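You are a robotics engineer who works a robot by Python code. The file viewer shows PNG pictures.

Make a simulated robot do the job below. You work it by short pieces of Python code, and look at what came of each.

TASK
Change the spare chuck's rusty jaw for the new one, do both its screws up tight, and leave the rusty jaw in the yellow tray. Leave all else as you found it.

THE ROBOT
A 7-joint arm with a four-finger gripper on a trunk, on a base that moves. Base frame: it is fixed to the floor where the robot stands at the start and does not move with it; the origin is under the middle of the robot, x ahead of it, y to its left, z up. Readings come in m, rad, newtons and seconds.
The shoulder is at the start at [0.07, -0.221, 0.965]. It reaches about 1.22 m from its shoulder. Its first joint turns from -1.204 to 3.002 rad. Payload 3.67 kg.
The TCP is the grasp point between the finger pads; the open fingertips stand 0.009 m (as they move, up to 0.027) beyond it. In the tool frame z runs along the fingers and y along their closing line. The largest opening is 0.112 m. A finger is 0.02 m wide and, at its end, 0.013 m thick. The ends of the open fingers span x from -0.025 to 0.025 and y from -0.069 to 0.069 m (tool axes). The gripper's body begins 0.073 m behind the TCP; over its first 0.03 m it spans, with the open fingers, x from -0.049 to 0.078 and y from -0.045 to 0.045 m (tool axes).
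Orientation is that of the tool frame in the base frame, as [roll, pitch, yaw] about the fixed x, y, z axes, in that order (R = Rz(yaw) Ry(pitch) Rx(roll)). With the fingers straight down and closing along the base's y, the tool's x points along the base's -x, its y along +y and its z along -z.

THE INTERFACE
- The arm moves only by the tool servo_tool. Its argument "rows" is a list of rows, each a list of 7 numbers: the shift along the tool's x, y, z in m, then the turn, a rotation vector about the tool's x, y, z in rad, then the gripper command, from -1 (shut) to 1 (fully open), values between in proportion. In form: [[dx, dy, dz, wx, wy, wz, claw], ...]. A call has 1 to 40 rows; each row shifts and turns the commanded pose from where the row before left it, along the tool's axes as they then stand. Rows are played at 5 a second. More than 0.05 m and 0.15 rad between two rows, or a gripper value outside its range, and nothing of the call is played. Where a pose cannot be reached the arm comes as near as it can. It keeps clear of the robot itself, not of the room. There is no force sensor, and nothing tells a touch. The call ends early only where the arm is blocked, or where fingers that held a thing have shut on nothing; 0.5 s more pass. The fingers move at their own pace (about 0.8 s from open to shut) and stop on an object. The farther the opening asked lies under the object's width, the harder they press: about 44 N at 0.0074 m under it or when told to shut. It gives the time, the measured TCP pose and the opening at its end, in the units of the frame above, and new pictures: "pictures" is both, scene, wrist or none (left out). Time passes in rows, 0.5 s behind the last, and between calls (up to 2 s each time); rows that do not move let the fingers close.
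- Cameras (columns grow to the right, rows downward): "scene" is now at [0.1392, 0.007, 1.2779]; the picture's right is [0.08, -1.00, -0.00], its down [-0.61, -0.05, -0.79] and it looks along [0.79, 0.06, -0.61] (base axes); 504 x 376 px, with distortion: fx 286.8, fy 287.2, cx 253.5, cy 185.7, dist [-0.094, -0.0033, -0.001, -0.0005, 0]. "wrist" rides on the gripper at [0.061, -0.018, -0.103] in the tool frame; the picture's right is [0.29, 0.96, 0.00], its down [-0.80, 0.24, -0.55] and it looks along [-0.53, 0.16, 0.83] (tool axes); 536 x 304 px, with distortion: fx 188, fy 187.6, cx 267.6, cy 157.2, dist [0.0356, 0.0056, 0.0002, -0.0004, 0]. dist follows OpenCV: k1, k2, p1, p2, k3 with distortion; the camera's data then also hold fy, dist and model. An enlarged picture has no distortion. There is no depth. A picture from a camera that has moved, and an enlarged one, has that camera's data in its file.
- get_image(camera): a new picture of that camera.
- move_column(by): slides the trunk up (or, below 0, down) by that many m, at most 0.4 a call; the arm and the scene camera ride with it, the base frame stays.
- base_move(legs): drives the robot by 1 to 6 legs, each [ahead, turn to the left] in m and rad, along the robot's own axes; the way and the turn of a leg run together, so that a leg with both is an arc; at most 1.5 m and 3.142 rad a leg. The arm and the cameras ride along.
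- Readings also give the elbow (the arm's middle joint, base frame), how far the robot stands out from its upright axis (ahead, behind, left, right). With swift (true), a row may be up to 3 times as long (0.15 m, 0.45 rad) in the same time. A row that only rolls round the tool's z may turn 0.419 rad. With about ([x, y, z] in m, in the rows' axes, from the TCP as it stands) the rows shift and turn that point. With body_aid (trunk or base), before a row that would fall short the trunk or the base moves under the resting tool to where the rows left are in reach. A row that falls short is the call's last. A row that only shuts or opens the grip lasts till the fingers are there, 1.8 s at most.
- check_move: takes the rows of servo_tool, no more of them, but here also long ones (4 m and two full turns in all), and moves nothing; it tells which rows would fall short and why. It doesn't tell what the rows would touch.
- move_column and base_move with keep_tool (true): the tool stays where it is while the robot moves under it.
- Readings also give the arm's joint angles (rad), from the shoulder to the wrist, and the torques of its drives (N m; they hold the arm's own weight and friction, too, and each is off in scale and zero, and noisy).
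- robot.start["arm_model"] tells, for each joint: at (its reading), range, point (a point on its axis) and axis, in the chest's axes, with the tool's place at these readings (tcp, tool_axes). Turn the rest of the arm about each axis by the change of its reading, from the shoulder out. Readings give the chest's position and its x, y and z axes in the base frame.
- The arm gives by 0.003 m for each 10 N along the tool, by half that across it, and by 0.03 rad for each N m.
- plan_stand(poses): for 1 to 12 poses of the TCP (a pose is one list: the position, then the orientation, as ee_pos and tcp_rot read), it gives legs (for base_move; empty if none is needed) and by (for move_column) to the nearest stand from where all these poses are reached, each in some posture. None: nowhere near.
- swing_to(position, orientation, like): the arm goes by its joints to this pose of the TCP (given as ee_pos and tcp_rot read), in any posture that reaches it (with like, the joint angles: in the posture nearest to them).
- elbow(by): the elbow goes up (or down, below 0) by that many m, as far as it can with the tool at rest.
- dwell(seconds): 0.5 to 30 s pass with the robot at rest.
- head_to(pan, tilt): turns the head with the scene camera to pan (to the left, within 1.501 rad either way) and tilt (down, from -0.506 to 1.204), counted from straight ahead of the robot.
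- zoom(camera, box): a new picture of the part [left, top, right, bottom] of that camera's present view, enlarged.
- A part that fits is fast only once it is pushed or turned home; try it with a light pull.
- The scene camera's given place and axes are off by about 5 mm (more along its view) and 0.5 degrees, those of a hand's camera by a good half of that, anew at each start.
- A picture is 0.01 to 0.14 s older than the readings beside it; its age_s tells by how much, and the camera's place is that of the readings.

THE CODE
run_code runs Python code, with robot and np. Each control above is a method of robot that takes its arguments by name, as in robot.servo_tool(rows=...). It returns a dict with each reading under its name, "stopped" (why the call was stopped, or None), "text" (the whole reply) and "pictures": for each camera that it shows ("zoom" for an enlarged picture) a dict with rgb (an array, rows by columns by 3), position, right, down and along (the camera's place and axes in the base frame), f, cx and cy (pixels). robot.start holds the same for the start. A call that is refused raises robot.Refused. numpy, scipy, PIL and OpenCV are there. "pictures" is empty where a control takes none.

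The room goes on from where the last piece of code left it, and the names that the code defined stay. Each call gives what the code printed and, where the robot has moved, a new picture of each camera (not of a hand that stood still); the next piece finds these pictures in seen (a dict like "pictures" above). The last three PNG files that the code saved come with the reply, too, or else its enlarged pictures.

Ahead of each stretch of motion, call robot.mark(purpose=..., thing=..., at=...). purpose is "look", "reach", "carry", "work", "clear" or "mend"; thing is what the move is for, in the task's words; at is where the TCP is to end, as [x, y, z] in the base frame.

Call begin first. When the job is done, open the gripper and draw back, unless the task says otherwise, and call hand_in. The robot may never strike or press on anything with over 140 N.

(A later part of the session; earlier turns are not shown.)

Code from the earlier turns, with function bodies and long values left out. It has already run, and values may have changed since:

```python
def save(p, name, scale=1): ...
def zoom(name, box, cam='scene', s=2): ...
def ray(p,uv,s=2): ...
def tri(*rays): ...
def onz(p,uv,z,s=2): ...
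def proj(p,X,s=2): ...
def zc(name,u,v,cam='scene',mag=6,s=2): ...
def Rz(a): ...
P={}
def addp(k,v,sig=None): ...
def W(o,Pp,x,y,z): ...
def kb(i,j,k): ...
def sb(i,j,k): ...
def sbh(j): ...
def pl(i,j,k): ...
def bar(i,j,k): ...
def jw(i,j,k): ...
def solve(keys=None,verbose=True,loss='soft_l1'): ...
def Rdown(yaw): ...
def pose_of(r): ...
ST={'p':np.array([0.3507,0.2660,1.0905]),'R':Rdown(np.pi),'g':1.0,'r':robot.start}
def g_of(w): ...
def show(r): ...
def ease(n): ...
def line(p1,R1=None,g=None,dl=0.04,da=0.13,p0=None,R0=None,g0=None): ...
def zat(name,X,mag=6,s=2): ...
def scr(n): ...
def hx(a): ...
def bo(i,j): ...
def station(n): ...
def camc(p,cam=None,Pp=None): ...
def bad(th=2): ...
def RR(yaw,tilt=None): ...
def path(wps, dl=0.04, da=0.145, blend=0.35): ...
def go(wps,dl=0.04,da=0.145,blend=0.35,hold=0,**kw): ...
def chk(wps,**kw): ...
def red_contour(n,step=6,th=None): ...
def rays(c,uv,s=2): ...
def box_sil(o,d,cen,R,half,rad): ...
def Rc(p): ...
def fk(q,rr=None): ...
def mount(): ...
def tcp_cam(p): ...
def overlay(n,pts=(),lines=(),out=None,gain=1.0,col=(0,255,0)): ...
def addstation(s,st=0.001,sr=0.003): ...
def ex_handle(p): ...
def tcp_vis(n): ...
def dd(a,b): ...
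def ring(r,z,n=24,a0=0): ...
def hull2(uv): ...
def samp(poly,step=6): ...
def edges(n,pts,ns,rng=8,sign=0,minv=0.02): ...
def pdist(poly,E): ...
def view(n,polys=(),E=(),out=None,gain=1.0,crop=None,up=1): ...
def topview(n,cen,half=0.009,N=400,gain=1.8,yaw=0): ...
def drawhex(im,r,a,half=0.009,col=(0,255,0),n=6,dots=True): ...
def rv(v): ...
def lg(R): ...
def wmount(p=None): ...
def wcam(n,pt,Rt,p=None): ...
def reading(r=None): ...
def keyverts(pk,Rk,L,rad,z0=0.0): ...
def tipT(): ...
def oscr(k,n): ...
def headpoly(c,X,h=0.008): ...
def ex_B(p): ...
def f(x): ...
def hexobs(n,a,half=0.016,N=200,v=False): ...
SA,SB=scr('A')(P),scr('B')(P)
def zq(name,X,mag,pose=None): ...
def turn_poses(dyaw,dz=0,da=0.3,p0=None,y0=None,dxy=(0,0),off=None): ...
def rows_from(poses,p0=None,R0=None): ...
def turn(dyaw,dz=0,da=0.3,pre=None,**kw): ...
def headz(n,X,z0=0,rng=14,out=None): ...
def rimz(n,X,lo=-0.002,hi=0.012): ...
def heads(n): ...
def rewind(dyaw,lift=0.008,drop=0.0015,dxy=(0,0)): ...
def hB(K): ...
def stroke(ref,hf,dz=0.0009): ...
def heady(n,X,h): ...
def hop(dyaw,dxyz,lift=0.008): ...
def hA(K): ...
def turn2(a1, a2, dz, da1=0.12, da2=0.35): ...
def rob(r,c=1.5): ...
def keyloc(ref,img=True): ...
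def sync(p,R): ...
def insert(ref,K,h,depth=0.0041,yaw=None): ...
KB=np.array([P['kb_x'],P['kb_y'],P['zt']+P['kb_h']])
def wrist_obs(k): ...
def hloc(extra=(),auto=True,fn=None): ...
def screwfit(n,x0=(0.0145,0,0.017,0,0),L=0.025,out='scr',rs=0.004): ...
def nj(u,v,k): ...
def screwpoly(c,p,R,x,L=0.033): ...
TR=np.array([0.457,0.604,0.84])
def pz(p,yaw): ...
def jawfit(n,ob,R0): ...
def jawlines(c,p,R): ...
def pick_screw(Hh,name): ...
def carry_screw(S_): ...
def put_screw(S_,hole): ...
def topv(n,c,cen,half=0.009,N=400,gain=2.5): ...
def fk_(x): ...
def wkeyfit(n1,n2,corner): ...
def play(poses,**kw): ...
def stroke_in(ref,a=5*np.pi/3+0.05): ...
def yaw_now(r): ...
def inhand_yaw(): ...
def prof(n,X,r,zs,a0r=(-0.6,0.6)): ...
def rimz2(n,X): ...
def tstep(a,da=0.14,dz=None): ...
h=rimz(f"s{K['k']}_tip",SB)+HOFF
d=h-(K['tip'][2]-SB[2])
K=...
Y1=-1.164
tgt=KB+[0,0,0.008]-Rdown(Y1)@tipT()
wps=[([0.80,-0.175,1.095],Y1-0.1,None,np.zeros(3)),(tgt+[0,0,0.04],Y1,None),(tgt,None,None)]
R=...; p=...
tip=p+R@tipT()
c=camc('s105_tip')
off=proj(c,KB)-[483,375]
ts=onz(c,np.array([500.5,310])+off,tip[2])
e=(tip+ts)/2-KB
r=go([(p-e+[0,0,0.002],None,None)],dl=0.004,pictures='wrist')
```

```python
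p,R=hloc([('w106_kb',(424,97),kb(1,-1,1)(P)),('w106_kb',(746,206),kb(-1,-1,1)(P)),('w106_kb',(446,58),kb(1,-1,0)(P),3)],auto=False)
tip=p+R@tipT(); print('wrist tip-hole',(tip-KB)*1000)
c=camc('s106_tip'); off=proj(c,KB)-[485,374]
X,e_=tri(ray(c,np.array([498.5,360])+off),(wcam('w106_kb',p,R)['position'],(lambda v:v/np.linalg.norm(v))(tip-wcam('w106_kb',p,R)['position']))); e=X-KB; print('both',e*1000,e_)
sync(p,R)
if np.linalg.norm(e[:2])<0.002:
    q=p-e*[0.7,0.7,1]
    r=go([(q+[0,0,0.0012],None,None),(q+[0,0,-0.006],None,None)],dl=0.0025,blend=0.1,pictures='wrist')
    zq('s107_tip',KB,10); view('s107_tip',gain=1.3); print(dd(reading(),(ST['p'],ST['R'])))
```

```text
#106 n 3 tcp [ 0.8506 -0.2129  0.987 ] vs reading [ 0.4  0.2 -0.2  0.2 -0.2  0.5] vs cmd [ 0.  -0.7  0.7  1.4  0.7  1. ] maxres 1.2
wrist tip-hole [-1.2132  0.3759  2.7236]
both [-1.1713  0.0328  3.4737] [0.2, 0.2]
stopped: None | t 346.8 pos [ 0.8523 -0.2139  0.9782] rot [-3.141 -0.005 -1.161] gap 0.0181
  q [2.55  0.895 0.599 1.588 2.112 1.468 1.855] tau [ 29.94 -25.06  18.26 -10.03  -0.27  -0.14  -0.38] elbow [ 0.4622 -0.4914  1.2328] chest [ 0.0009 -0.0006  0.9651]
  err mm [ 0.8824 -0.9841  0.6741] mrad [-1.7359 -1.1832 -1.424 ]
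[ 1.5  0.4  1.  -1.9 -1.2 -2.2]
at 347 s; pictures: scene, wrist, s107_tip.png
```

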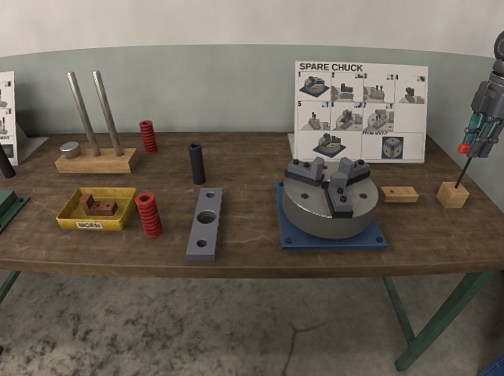

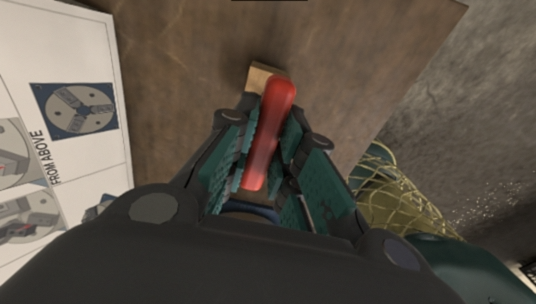

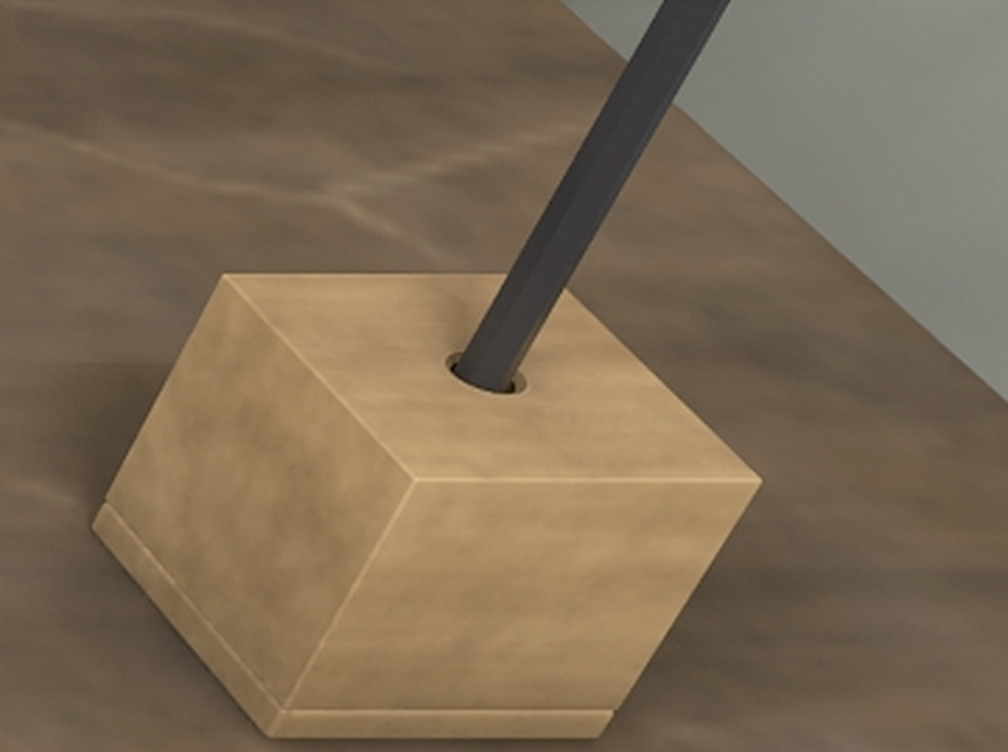

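```python
r=go([(ST['p']+[0,0,-0.037],None,None)],dl=0.01,pictures='wrist')
end=np.array([0.74,-0.25,1.08])
robot.mark(purpose='clear',thing='hex key',at=list(map(float,end)))
r=go([(ST['p'],None,g_of(0.04))],pictures='wrist',verbose=False); sync(*reading())
r=go([(ST['p']+[0,0,0.085],None,g_of(0.08),np.zeros(3)),(end,None,1.0)],dl=0.03,blend=0.45,pictures='wrist')
zq('s108_key',KB+[0,0.03,0.04],4); view('s108_key')
zq('s108_chuck',[P['pl_x'],P['pl_y'],0.89],4); view('s108_chuck',gain=1.2)
zq('s108_tray',TR+[0.06,-0.03,0],2.5); view('s108_tray')
zq('s108_s',(SA+SB)/2,12); print(heads('s108_s'))
```

```text
stopped: None | t 348.3 pos [ 0.8528 -0.2126  0.9399] rot [-3.141 -0.003 -1.161] gap 0.0181
  q [2.52  0.911 0.581 1.62  2.087 1.414 1.868] tau [ 31.33 -23.45  17.78  -9.39  -0.41  -0.1   -0.3 ] elbow [ 0.4682 -0.5002  1.2182] chest [ 0.0011 -0.0005  0.9651]
  err mm [ 1.3824  0.3159 -0.6259] mrad [ 0.098  -0.385  -1.4244]
stopped: None | t 352.6 pos [ 0.7409 -0.2478  1.0791] rot [ 3.138 -0.001 -1.16 ] gap 0.1104
  q [2.841 1.014 0.579 1.759 2.136 1.672 1.943] tau [ 21.5  -30.55  17.42  -9.8   -0.27  -0.04  -0.38] elbow [ 0.3812 -0.5631  1.2337] chest [ 0.0008 -0.0001  0.9653]
  err mm [ 0.9  2.2 -0.9] mrad [-2.3524  2.8937 -0.604 ]
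(np.float64(-0.4), np.float64(-0.3))
at 353 s; pictures: scene, wrist, s108_key.png, s108_chuck.png, s108_tray.png
```

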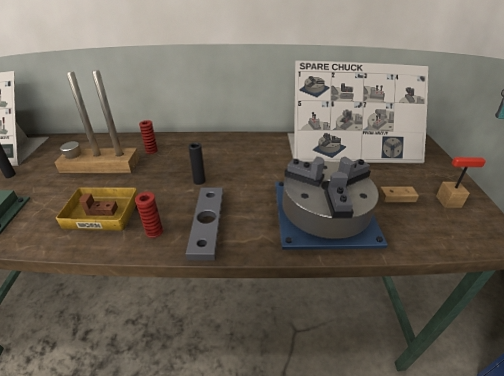

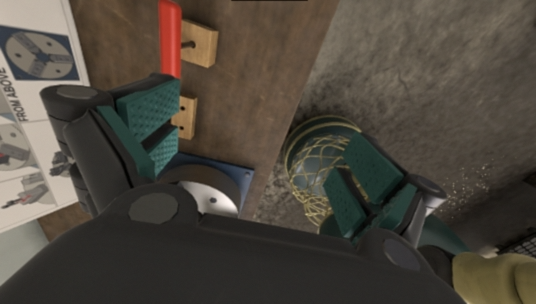

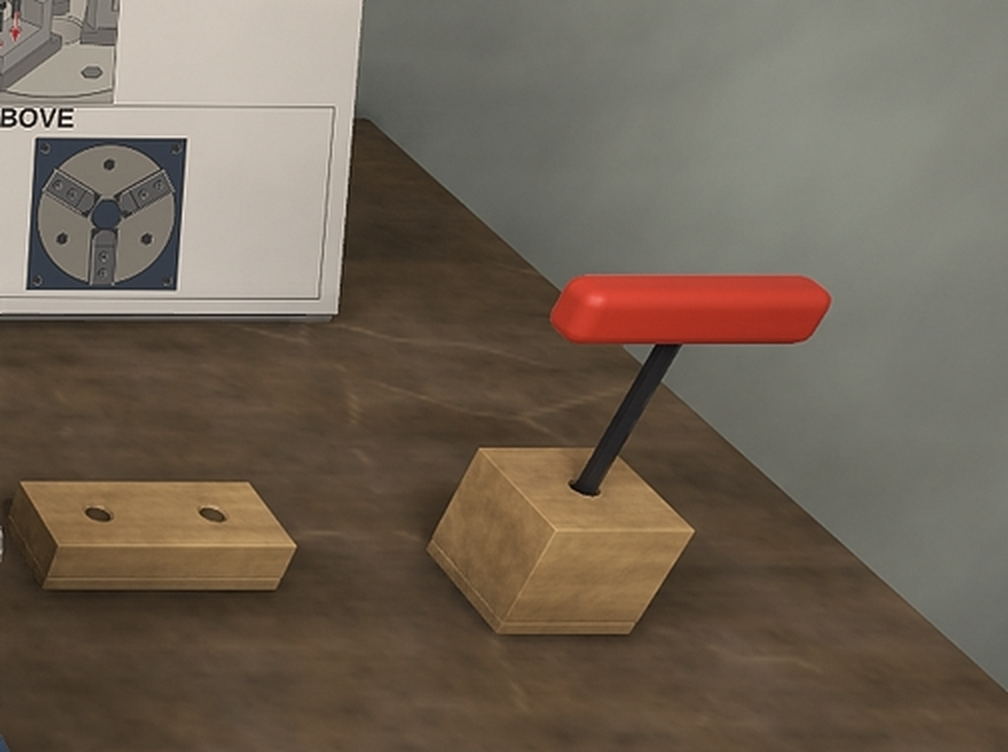

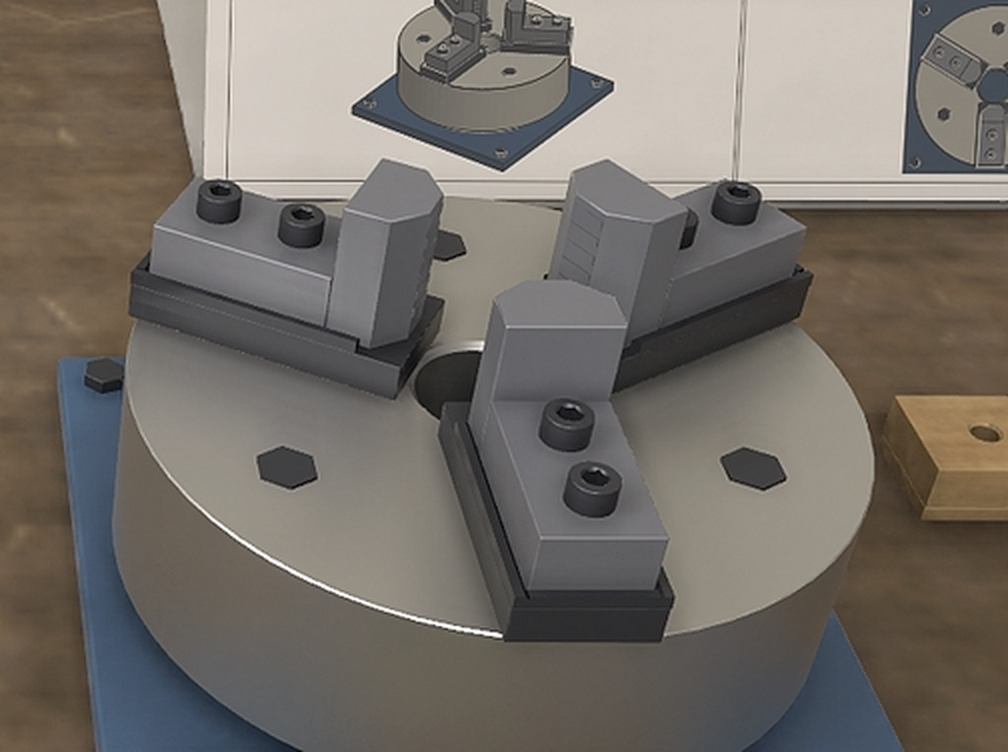

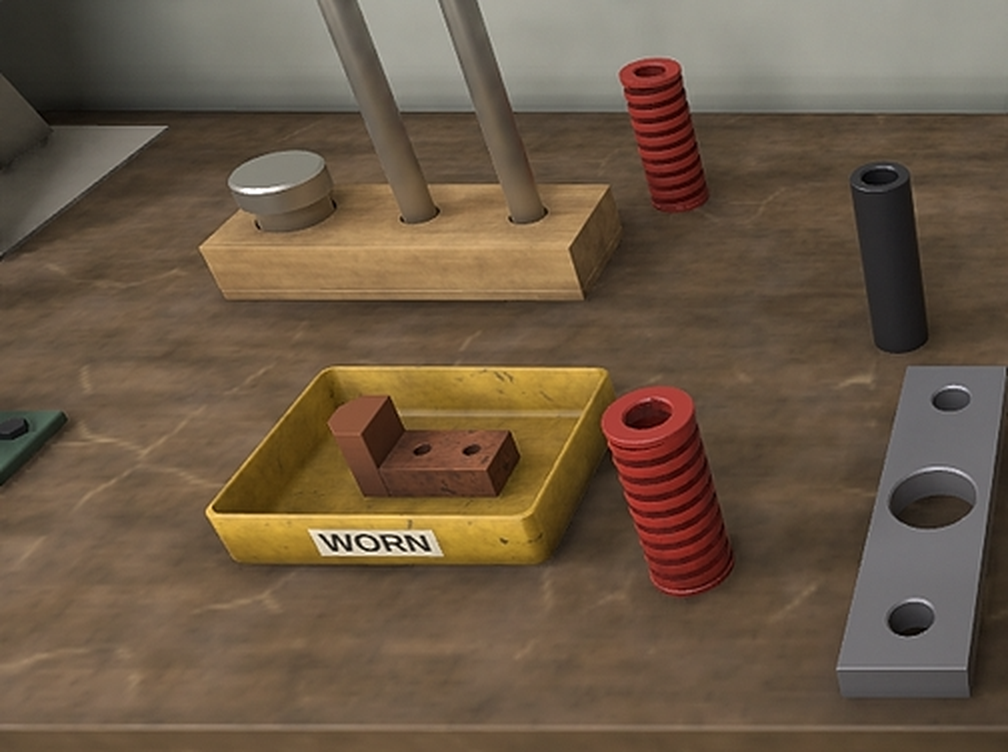

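Request:
hand_in()

```text
Handed in.
```

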